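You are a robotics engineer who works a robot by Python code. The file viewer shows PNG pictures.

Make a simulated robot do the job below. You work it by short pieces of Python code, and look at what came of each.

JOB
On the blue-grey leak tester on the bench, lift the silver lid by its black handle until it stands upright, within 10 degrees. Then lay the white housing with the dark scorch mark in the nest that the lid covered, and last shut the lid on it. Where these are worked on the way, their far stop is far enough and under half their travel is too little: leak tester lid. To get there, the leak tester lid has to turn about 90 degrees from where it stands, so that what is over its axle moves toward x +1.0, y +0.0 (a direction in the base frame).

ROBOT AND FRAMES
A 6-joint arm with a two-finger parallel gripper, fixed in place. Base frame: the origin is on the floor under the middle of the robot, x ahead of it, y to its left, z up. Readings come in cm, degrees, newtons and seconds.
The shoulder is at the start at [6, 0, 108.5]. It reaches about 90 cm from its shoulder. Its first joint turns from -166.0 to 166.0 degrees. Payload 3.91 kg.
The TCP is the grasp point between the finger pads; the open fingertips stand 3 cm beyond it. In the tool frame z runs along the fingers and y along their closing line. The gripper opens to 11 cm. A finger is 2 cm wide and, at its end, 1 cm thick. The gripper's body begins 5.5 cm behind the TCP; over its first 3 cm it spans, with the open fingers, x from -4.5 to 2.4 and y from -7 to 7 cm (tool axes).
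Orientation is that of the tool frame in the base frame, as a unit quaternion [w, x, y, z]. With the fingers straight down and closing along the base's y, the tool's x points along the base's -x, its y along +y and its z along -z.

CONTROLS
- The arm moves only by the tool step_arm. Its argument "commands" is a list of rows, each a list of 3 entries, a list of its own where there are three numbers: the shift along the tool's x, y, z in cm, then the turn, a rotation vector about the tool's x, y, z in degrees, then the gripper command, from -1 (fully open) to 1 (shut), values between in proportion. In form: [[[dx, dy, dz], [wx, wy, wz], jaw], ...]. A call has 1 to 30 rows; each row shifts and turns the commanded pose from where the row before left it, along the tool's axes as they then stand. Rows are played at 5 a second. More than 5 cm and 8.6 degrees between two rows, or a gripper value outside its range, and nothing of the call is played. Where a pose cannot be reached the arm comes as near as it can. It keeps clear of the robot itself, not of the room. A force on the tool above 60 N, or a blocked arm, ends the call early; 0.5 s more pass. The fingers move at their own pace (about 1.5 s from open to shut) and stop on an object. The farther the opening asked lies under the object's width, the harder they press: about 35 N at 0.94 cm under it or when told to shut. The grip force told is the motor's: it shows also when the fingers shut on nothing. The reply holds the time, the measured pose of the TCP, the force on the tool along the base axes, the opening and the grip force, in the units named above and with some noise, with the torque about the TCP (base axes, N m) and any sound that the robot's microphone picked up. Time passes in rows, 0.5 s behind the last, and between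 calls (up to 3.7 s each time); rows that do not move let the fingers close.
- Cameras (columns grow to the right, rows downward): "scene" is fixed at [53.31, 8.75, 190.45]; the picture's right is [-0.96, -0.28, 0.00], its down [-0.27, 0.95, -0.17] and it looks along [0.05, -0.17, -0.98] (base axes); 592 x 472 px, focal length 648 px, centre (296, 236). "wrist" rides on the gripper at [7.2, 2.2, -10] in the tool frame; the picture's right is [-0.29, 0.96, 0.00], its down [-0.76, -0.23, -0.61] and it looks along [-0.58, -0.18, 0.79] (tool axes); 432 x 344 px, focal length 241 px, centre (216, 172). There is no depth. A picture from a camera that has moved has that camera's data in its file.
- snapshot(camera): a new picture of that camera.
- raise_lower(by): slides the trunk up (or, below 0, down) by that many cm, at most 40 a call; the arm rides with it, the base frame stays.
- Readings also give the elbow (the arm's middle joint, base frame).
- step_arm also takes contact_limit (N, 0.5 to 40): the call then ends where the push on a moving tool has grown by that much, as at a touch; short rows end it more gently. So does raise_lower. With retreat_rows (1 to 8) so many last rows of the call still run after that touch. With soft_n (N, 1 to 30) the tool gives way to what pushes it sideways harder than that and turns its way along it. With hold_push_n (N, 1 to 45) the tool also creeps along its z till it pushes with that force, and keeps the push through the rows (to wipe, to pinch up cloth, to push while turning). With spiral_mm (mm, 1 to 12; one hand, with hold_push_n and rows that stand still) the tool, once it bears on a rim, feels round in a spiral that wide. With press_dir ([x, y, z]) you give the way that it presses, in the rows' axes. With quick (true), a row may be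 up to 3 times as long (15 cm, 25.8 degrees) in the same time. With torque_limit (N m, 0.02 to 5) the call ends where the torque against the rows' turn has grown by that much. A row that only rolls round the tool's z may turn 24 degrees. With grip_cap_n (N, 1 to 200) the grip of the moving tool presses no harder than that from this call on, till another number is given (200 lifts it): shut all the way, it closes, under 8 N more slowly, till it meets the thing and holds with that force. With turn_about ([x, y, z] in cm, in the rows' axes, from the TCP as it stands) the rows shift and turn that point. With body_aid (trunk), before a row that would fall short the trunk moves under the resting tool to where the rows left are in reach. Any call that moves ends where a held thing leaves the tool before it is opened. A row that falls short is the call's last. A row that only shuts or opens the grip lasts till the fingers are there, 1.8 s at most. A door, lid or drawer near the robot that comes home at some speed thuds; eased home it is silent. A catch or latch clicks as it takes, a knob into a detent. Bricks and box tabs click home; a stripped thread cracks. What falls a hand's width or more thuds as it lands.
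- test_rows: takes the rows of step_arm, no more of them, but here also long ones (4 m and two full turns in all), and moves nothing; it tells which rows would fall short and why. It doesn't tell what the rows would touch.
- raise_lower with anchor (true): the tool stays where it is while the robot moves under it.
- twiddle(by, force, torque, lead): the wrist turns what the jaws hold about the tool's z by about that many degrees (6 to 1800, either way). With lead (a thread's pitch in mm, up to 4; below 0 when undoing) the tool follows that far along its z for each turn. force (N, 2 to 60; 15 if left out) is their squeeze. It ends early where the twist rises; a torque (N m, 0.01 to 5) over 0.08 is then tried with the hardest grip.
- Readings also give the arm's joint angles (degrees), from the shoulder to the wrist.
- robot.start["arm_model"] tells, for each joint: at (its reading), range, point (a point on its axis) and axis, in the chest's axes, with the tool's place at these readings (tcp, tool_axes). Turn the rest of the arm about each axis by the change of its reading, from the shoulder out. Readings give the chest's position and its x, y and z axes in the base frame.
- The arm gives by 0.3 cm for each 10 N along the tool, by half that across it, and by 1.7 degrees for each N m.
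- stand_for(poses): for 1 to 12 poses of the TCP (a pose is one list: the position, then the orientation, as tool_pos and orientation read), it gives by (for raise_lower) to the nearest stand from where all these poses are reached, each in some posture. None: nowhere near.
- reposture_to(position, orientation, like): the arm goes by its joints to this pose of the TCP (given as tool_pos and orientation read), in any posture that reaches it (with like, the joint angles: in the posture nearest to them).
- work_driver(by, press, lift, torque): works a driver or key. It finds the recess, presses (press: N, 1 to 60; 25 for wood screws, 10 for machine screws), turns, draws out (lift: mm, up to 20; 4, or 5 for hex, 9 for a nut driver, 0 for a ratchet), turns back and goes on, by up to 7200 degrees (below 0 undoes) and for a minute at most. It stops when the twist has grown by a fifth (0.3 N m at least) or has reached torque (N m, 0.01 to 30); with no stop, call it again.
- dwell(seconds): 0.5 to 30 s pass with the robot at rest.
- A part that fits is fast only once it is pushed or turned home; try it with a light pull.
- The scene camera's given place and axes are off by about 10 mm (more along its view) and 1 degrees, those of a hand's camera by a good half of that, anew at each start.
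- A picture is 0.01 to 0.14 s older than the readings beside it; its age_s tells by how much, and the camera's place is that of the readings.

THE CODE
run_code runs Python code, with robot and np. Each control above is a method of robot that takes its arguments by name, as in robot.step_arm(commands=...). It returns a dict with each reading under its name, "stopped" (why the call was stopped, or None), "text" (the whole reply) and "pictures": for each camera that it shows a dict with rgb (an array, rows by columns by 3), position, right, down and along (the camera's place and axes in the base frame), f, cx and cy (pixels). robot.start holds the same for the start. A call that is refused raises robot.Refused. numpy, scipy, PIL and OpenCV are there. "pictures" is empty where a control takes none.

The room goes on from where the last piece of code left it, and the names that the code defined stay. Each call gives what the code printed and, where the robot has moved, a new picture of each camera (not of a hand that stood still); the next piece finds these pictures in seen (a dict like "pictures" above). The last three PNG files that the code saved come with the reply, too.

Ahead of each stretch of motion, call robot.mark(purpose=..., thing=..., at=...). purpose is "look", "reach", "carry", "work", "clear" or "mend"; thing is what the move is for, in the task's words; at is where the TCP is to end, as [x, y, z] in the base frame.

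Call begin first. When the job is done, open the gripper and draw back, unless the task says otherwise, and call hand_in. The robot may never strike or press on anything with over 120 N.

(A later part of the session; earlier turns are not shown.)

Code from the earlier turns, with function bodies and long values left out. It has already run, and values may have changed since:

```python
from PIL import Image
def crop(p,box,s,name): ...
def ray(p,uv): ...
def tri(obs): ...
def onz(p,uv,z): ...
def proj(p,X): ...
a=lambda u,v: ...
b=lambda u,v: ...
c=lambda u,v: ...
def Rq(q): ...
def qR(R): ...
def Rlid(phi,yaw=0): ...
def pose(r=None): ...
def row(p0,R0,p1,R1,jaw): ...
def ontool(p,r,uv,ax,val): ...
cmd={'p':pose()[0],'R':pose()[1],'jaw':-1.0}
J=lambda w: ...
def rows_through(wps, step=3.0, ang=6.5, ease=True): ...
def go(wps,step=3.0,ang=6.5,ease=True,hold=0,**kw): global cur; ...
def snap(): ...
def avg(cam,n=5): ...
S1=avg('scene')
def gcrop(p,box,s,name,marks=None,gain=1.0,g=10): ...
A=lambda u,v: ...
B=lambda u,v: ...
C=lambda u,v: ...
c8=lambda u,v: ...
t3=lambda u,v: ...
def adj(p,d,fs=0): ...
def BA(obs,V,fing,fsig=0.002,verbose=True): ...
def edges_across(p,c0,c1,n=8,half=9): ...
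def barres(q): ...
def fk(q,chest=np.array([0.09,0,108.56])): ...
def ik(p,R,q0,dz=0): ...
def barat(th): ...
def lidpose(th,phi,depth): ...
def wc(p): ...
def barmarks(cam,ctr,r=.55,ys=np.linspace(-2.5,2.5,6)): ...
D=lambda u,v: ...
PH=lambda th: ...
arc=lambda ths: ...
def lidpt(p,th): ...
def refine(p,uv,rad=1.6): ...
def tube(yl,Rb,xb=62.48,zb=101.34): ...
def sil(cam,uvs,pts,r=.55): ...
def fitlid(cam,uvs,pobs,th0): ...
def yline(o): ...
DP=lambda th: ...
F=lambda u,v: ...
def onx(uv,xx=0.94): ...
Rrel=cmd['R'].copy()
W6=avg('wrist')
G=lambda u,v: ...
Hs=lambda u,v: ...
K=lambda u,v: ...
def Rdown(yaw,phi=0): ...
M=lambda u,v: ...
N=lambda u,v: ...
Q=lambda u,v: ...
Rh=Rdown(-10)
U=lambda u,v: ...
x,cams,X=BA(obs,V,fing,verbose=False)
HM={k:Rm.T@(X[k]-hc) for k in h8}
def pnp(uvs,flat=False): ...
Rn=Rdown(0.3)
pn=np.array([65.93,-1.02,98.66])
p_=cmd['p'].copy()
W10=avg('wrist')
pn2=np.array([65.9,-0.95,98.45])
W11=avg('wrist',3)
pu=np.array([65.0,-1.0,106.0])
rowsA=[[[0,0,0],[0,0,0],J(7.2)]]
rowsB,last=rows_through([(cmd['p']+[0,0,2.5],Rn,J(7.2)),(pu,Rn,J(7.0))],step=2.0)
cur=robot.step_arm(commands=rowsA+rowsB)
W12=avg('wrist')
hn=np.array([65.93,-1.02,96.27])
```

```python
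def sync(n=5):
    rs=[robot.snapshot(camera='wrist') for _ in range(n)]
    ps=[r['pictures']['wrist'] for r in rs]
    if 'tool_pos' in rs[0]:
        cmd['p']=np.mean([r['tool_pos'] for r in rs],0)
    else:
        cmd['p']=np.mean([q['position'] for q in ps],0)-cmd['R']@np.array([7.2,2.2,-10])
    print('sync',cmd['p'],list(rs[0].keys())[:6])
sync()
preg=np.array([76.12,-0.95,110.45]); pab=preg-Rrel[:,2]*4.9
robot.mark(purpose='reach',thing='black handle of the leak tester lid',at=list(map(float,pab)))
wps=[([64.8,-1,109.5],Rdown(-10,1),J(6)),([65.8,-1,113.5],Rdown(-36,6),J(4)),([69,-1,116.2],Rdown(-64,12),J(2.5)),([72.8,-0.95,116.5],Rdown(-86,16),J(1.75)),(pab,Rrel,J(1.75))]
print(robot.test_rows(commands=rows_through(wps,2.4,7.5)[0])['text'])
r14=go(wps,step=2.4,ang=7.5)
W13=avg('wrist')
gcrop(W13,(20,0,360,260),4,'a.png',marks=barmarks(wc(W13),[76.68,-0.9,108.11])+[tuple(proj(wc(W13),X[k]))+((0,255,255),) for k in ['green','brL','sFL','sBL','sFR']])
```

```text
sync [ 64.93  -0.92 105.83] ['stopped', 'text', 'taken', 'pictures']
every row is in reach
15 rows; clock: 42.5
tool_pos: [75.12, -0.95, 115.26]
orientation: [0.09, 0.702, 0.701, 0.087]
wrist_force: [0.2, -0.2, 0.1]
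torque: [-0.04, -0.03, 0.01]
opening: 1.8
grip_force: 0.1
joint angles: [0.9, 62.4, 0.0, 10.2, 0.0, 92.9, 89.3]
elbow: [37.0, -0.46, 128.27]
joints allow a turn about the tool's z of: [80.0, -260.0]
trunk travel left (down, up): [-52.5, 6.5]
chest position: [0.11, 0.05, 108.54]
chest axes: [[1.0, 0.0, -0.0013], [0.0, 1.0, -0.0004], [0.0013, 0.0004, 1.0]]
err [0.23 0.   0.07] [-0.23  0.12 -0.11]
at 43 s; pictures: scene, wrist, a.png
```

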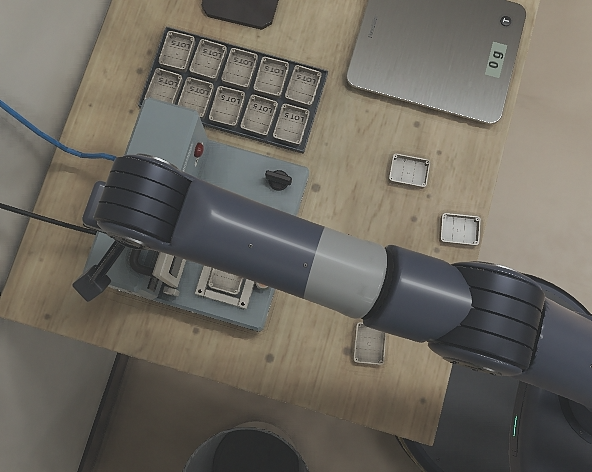

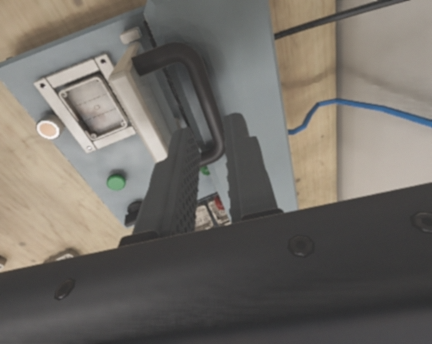

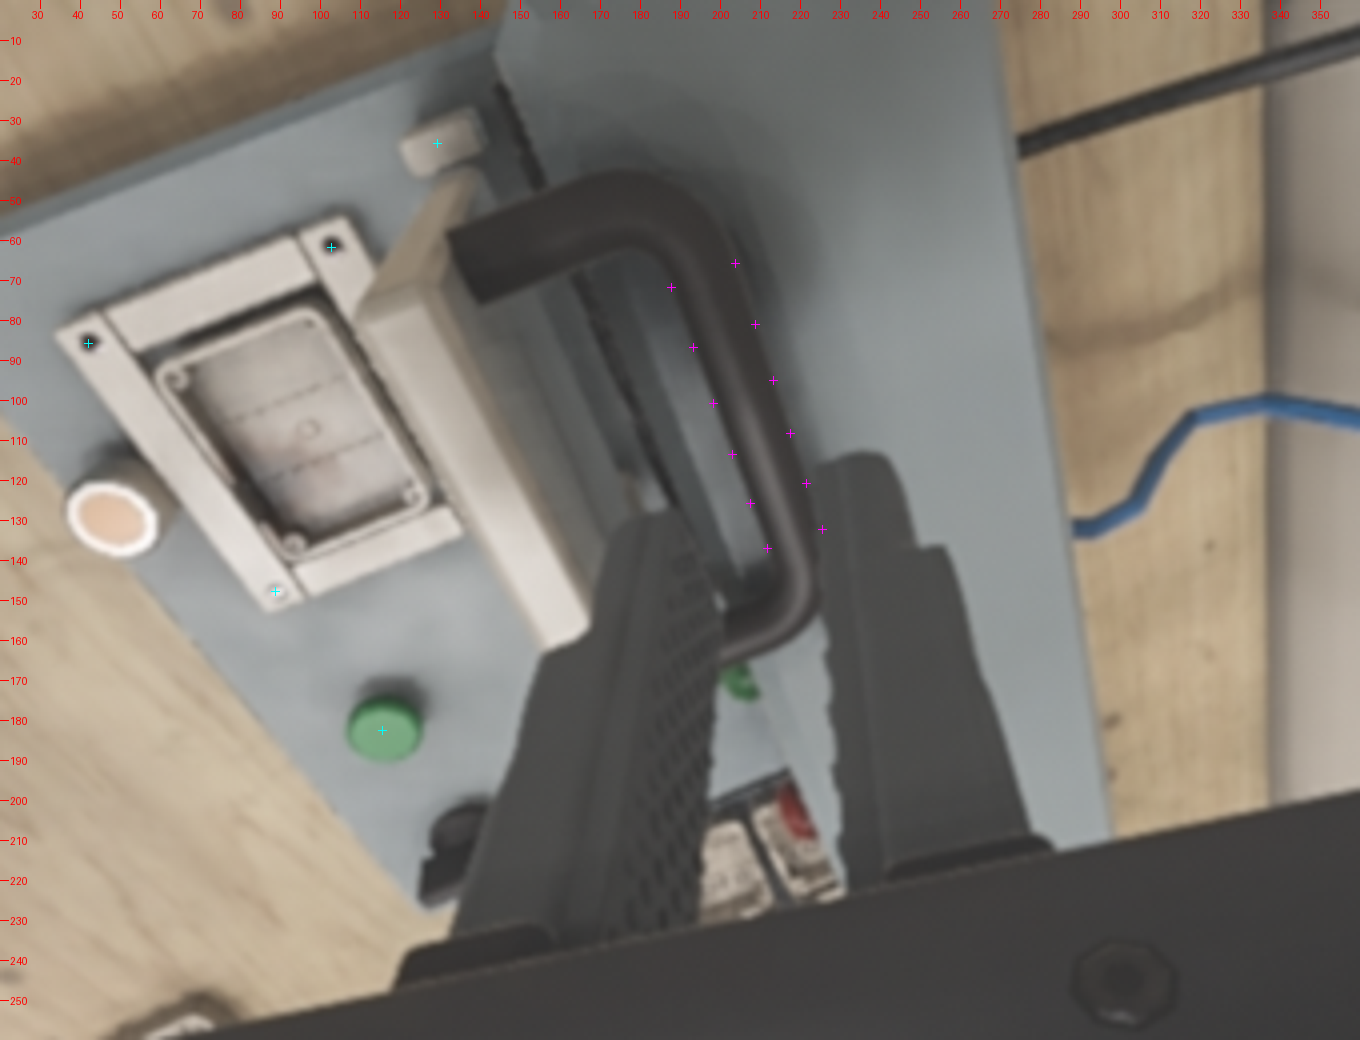

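```python
dW=W6['position']-W13['position']; print(dW, Rrel.T@dW, preg-np.array(cur['tool_pos']))
cmd['p']=preg-0.5*(dW+preg-np.array(cur['tool_pos']))
robot.mark(purpose='reach',thing='black handle of the leak tester lid',at=list(map(float,preg)))
r15=go([(preg-Rrel[:,2]*3.8,Rrel,J(1.75)),(preg,Rrel,J(1.75))],step=0.8,contact_limit=4)
if not r15['stopped']:
    r16=go([(preg,Rrel,1.0)],hold=2,grip_cap_n=18)
W14=avg('wrist',3)
gcrop(W14,(20,0,360,260),4,'a.png',marks=barmarks(wc(W14),[76.68,-0.9,108.11]))
```

```text
[ 0.96 -0.04 -4.84] [-0.04 -0.28  4.93] [ 1.    0.   -4.81]
9 rows; clock: 45.1
tool_pos: [75.96, -1.01, 110.5]
orientation: [0.09, 0.702, 0.701, 0.087]
wrist_force: [-0.4, -0.3, 0.2]
torque: [0.02, 0.01, 0.01]
opening: 1.8
grip_force: 0.0
joint angles: [0.9, 63.0, 0.0, 17.3, 0.0, 85.3, 89.3]
elbow: [37.17, -0.49, 127.69]
joints allow a turn about the tool's z of: [80.0, -260.0]
trunk travel left (down, up): [-52.5, 6.5]
chest position: [0.12, 0.05, 108.54]
chest axes: [[1.0, 0.0, -0.0013], [0.0, 1.0, -0.0004], [0.0013, 0.0004, 1.0]]
err [-0.16 -0.06  0.05] [-0.23  0.12 -0.11]
3 rows; clock: 46.4
tool_pos: [75.98, -1.09, 110.57]
orientation: [0.088, 0.7, 0.703, 0.088]
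wrist_force: [-0.5, -0.5, 1.0]
mean force: [1.41, -0.2, 0.49]
torque: [-0.05, 0.02, 0.28]
opening: 1.21
grip_force: 17.1
joint angles: [1.0, 63.1, 0.0, 16.9, 0.2, 85.5, 88.8]
elbow: [37.33, -0.38, 127.1]
joints allow a turn about the tool's z of: [80.0, -260.0]
trunk travel left (down, up): [-52.5, 6.5]
chest position: [0.13, 0.04, 108.54]
chest axes: [[1.0, 0.0, -0.0015], [0.0, 1.0, -0.0004], [0.0015, 0.0004, 1.0]]
err [-0.14 -0.14  0.12] [-0.03  0.2   0.24]
at 46 s; pictures: scene, wrist, a.png
```

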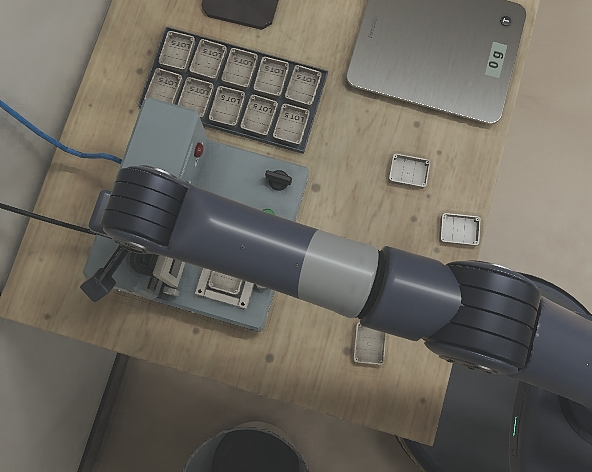

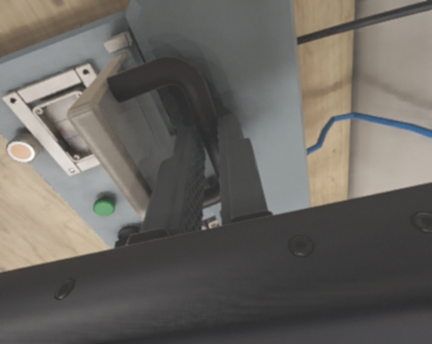

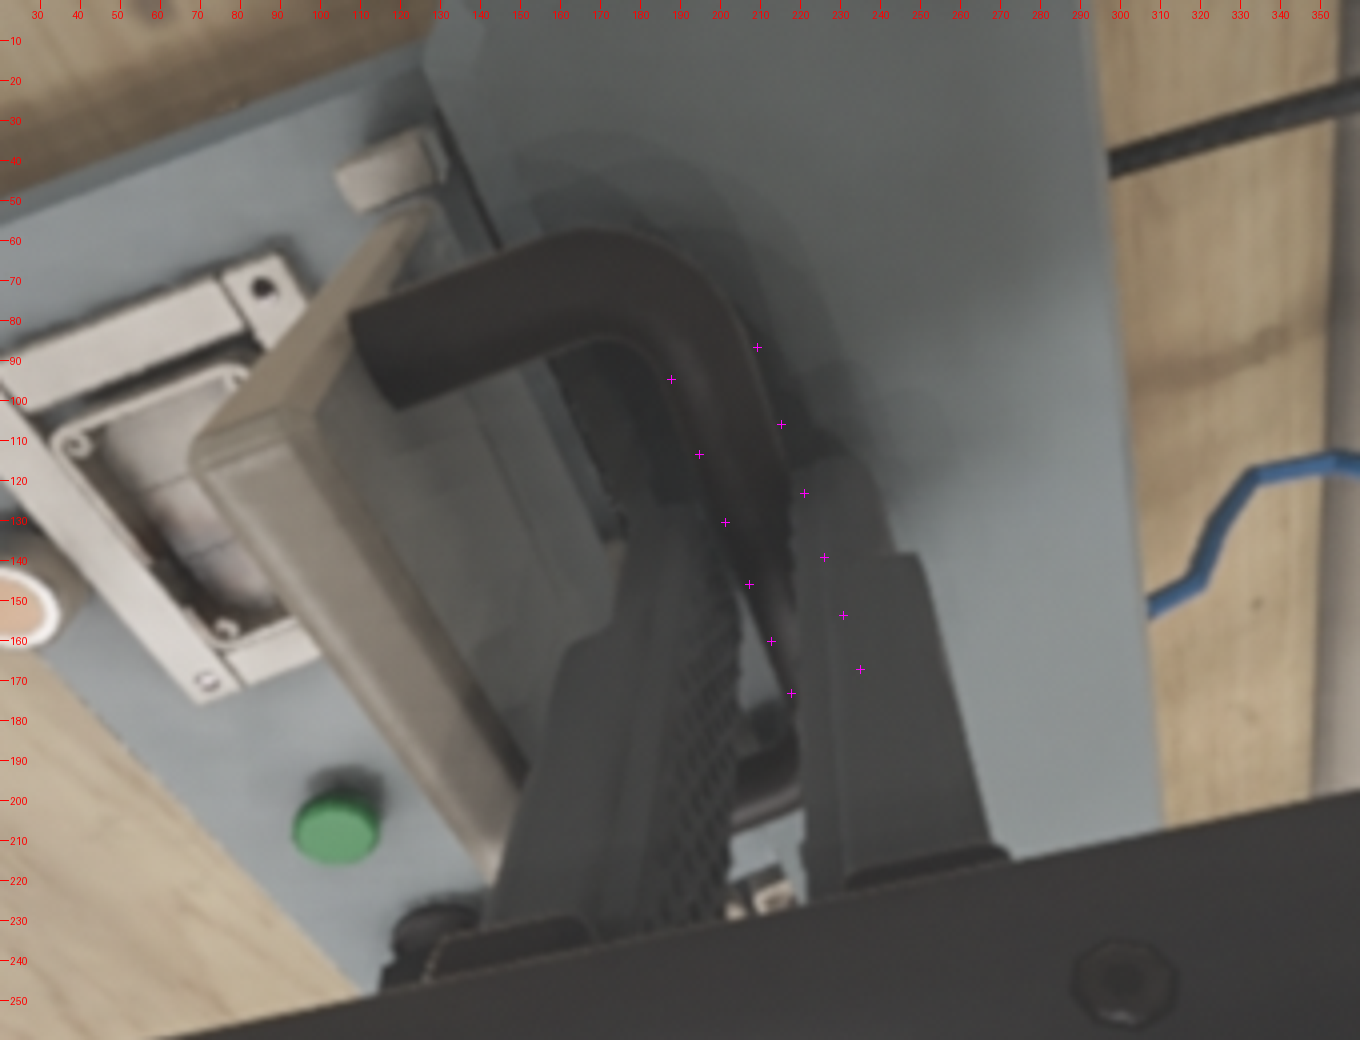

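```python
cmd['p']=np.array([75.97,-1.05,110.54])
DP=lambda th:np.interp(th,[0,50,75,90],[1.2,1.2,0.95,0.6])
rowsA,last=rows_through(arc(np.arange(84,8.9,-3)),step=0.9,ang=4,ease=True); keep=dict(cmd); cmd.update(p=last[0],R=last[1],jaw=1.0)
rowsB,last=rows_through(arc([6,3,0,-0.8]),step=0.28,ang=4,ease=False); cmd.update(keep)
print(len(rowsA),len(rowsB))
robot.mark(purpose='work',thing='leak tester lid',at=list(map(float,last[0])))
rows=rowsA+rowsB; rows+=[[[0,0,0],[0,0,0],1.0]]*min(2,30-len(rows))
cur=robot.step_arm(commands=rows,contact_limit=14); print(cur['text'],last[0])
if cur['stopped']: cmd['p'],cmd['R']=pose()
else: cmd.update(p=last[0],R=last[1])
W15=avg('wrist')
gcrop(W15,(60,0,360,230),4,'a.png',marks=barmarks(wc(W15),[62.48,-0.9,101.3])+[tuple(proj(wc(W15),X[k])) for k in ['FL','FR','rearL','rearR','legL','legR','green','dB','brR']])
```

```text
20 8
clock: 55.0
tool_pos: [61.42, -1.1, 102.97]
orientation: [0.215, 0.672, 0.675, 0.215]
wrist_force: [-1.7, -3.7, 10.4]
mean force: [-1.58, -2.68, 10.48]
torque: [-0.15, -0.08, 0.19]
opening: 1.2
grip_force: 16.6
joint angles: [1.5, 32.7, 0.0, 90.7, 2.5, 21.3, 86.2]
elbow: [22.88, -0.54, 140.78]
joints allow a turn about the tool's z of: [80.0, -260.0]
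trunk travel left (down, up): [-52.5, 6.5]
chest position: [0.05, 0.06, 108.57]
chest axes: [[1.0, 0.0, 0.0], [0.0, 1.0, -0.0001], [0.0, 0.0001, 1.0]]
heard: thud [ 61.45  -0.9  102.56]
at 55 s; pictures: scene, wrist, a.png
```

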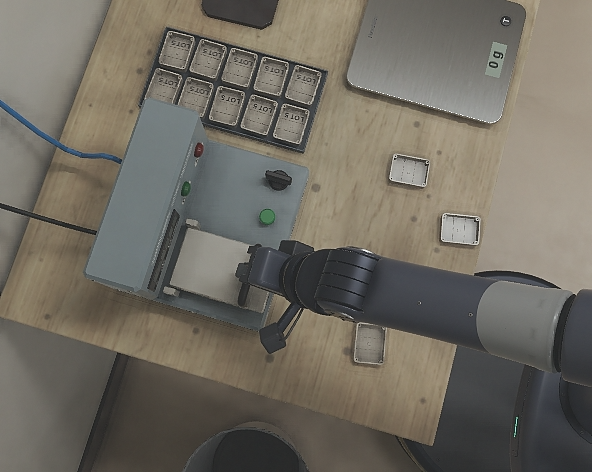

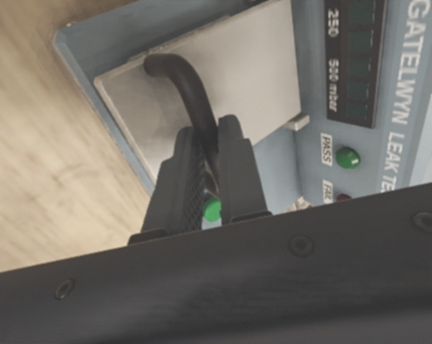

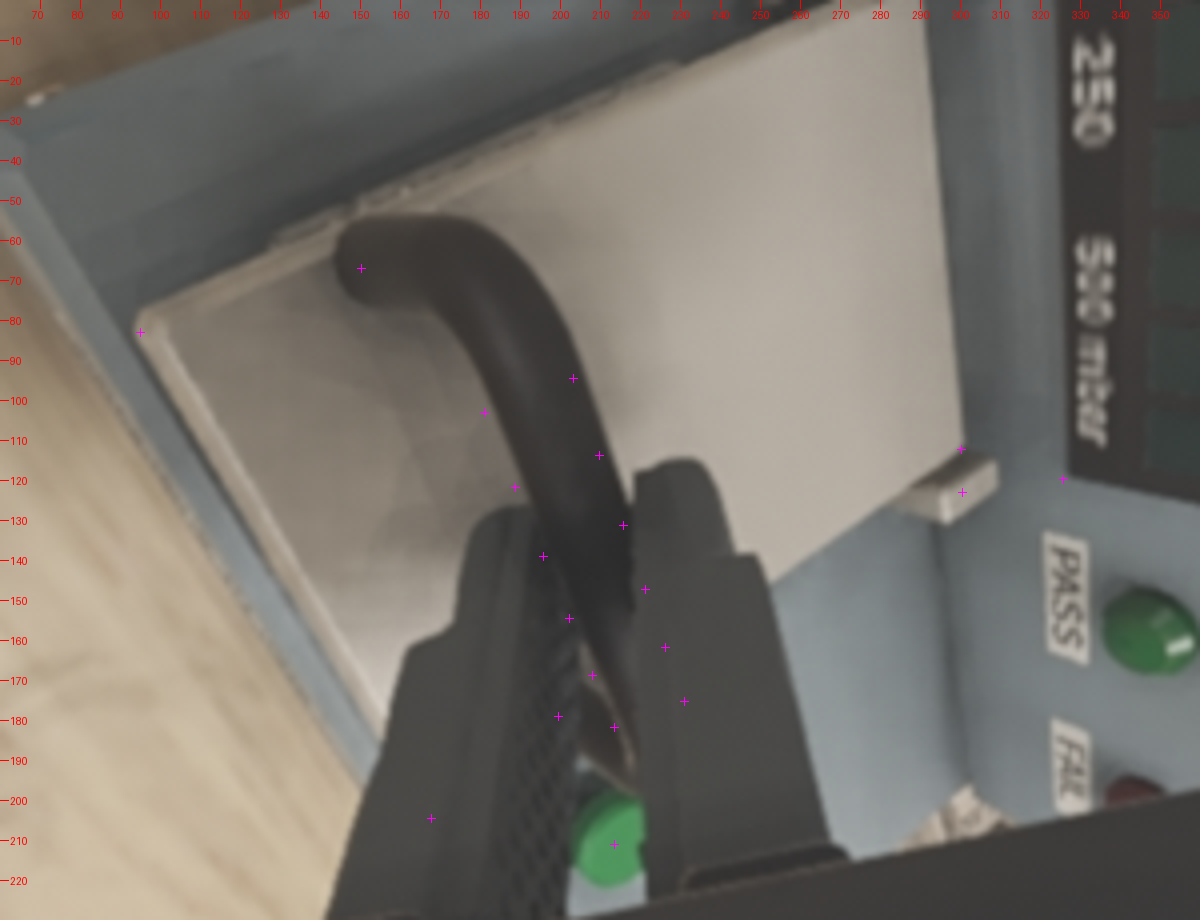

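```python
pend=np.array([49.0,1.0,115.0]); Rend=Rlid(35)
robot.mark(purpose='clear',thing='black handle of the leak tester lid',at=list(map(float,pend)))
rowsA=[[[0,0,0],[0,0,0],J(3.0)]]; cmd['jaw']=J(3.0)
rowsB,last=rows_through([(cmd['p']-cmd['R'][:,2]*4,cmd['R'],J(3.0)),([55.5,-0.3,110.3],Rend,J(7)),(pend,Rend,-1.0)],step=2.2)
cur=robot.step_arm(commands=rowsA+rowsB); print(cur['text']); cmd.update(p=last[0],R=last[1],jaw=last[2])
W16=avg('wrist'); S16=avg('scene',8)
gcrop(W16,(150,0,400,200),5,'a.png',marks=barmarks(wc(W16),[62.48,-0.9,101.3])+[tuple(proj(wc(W16),X[k])) for k in ['FL','FR','rearL','rearR','green','dB','dT','brR','brL','deck']])
gcrop(S16,(140,170,340,370),6,'b.png',gain=1.3)
g1=S1['rgb'].astype(float); g2=S16['rgb'].astype(float); g2*=g1[:150].mean()/g2[:150].mean()
Image.fromarray(np.clip(128+3*(g2-g1),0,255).astype(np.uint8)).resize((1184,944),Image.BICUBIC).save('c.png')
```

```text
clock: 59.6
tool_pos: [49.18, 1.09, 114.76]
orientation: [0.212, 0.676, 0.673, 0.214]
wrist_force: [0.4, 0.0, -0.1]
torque: [-0.01, -0.01, -0.01]
opening: 11.01
grip_force: 0.0
joint angles: [-1.7, 5.4, 0.0, 103.0, -1.5, 36.6, 92.9]
elbow: [6.32, 0.09, 144.82]
joints allow a turn about the tool's z of: [80.0, -260.0]
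trunk travel left (down, up): [-52.5, 6.5]
chest position: [0.09, 0.09, 108.55]
chest axes: [[1.0, 0.0, -0.0003], [0.0, 1.0, -0.0005], [0.0003, 0.0005, 1.0]]
at 60 s; pictures: scene, wrist, a.png, b.png, c.png
```

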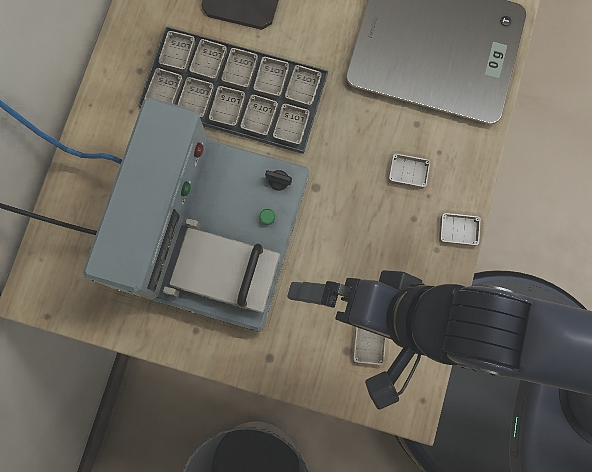

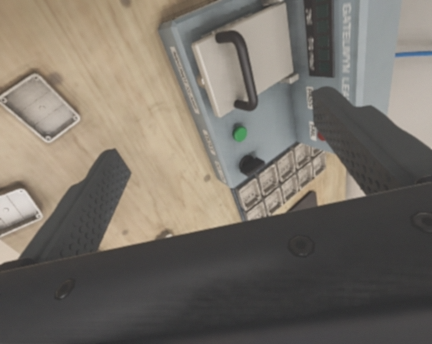

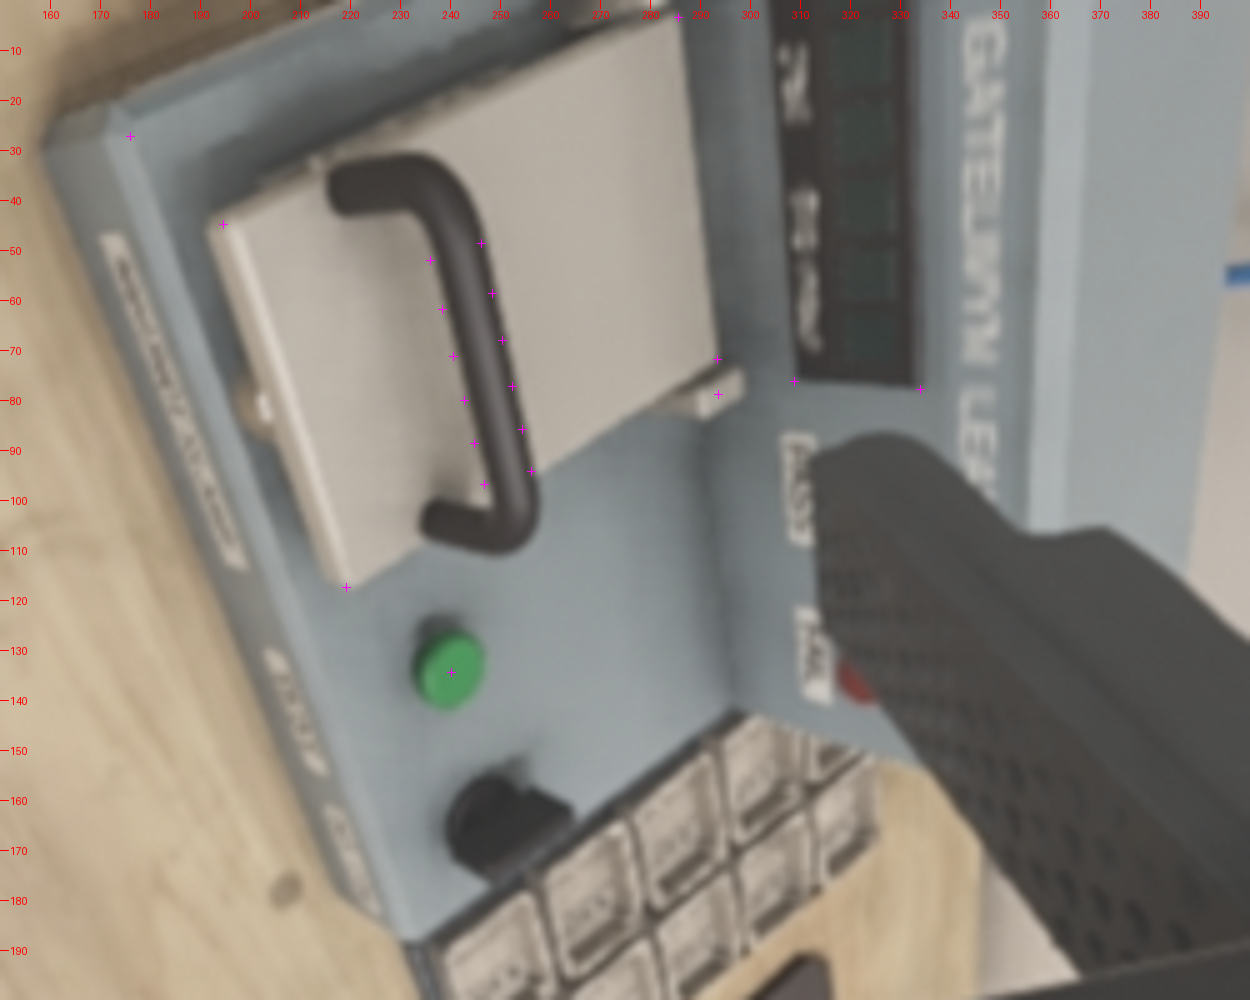

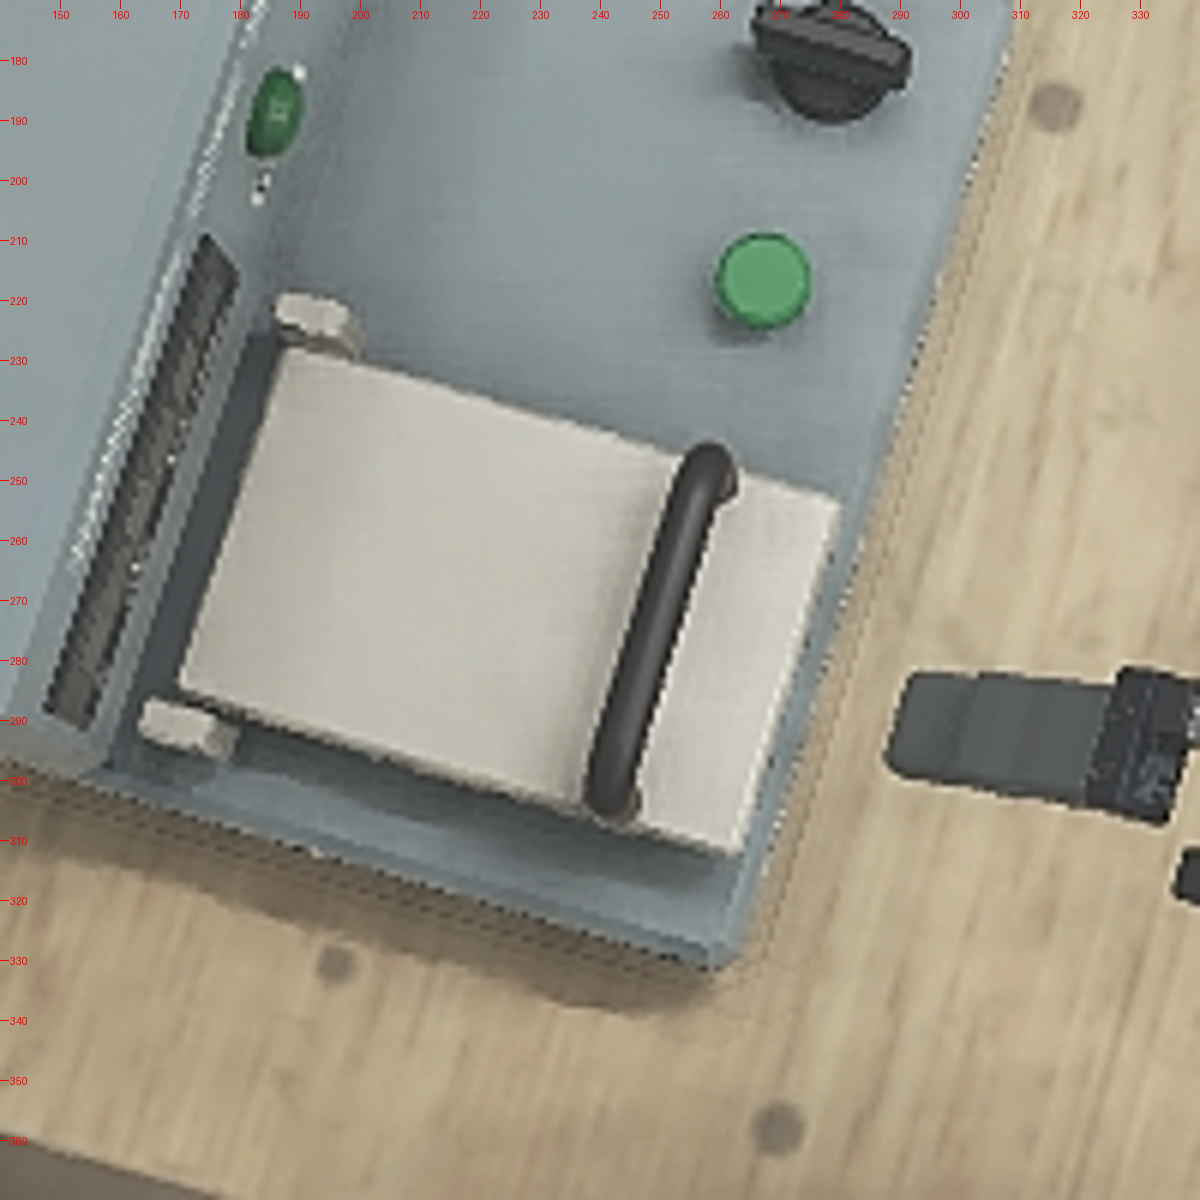

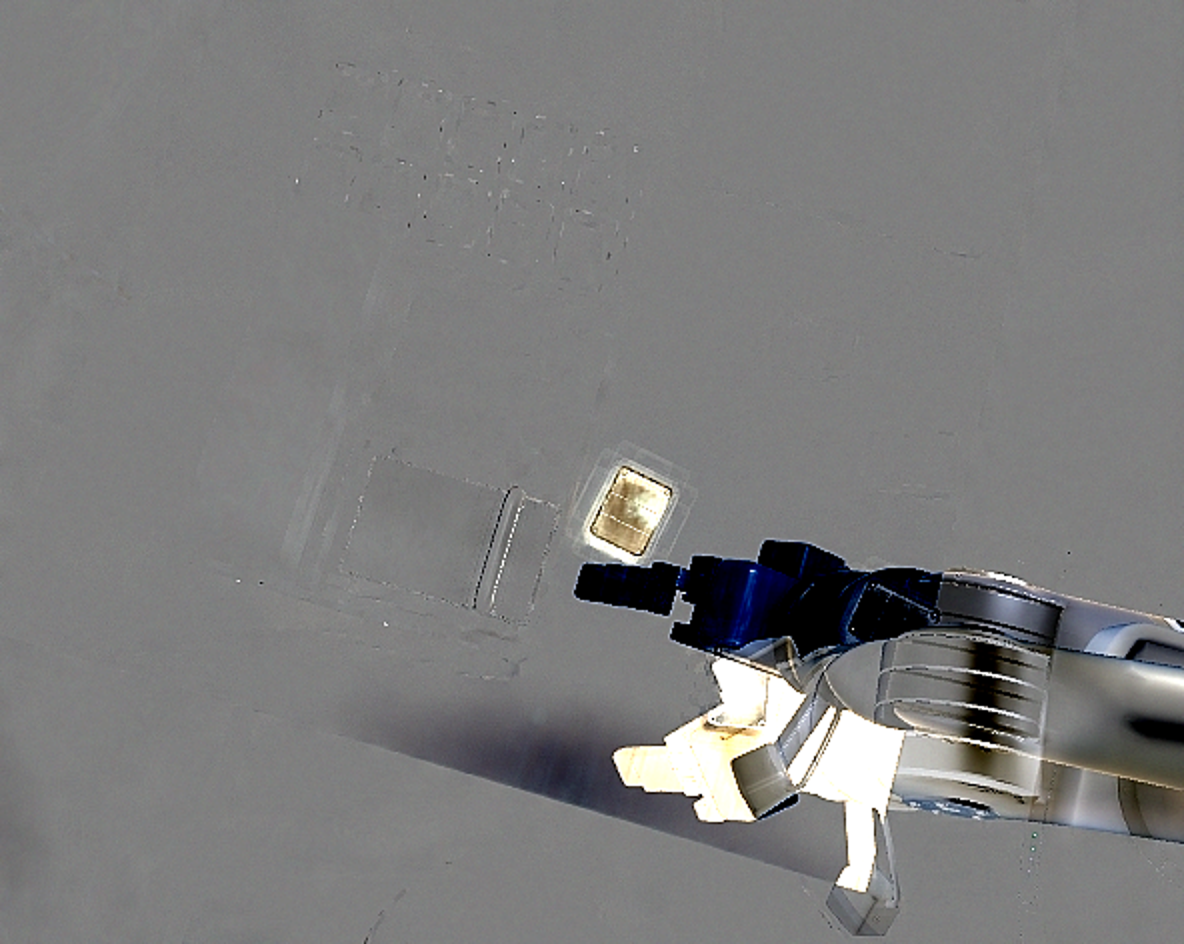

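Request:
hand_in()

```text
Handed in.
```

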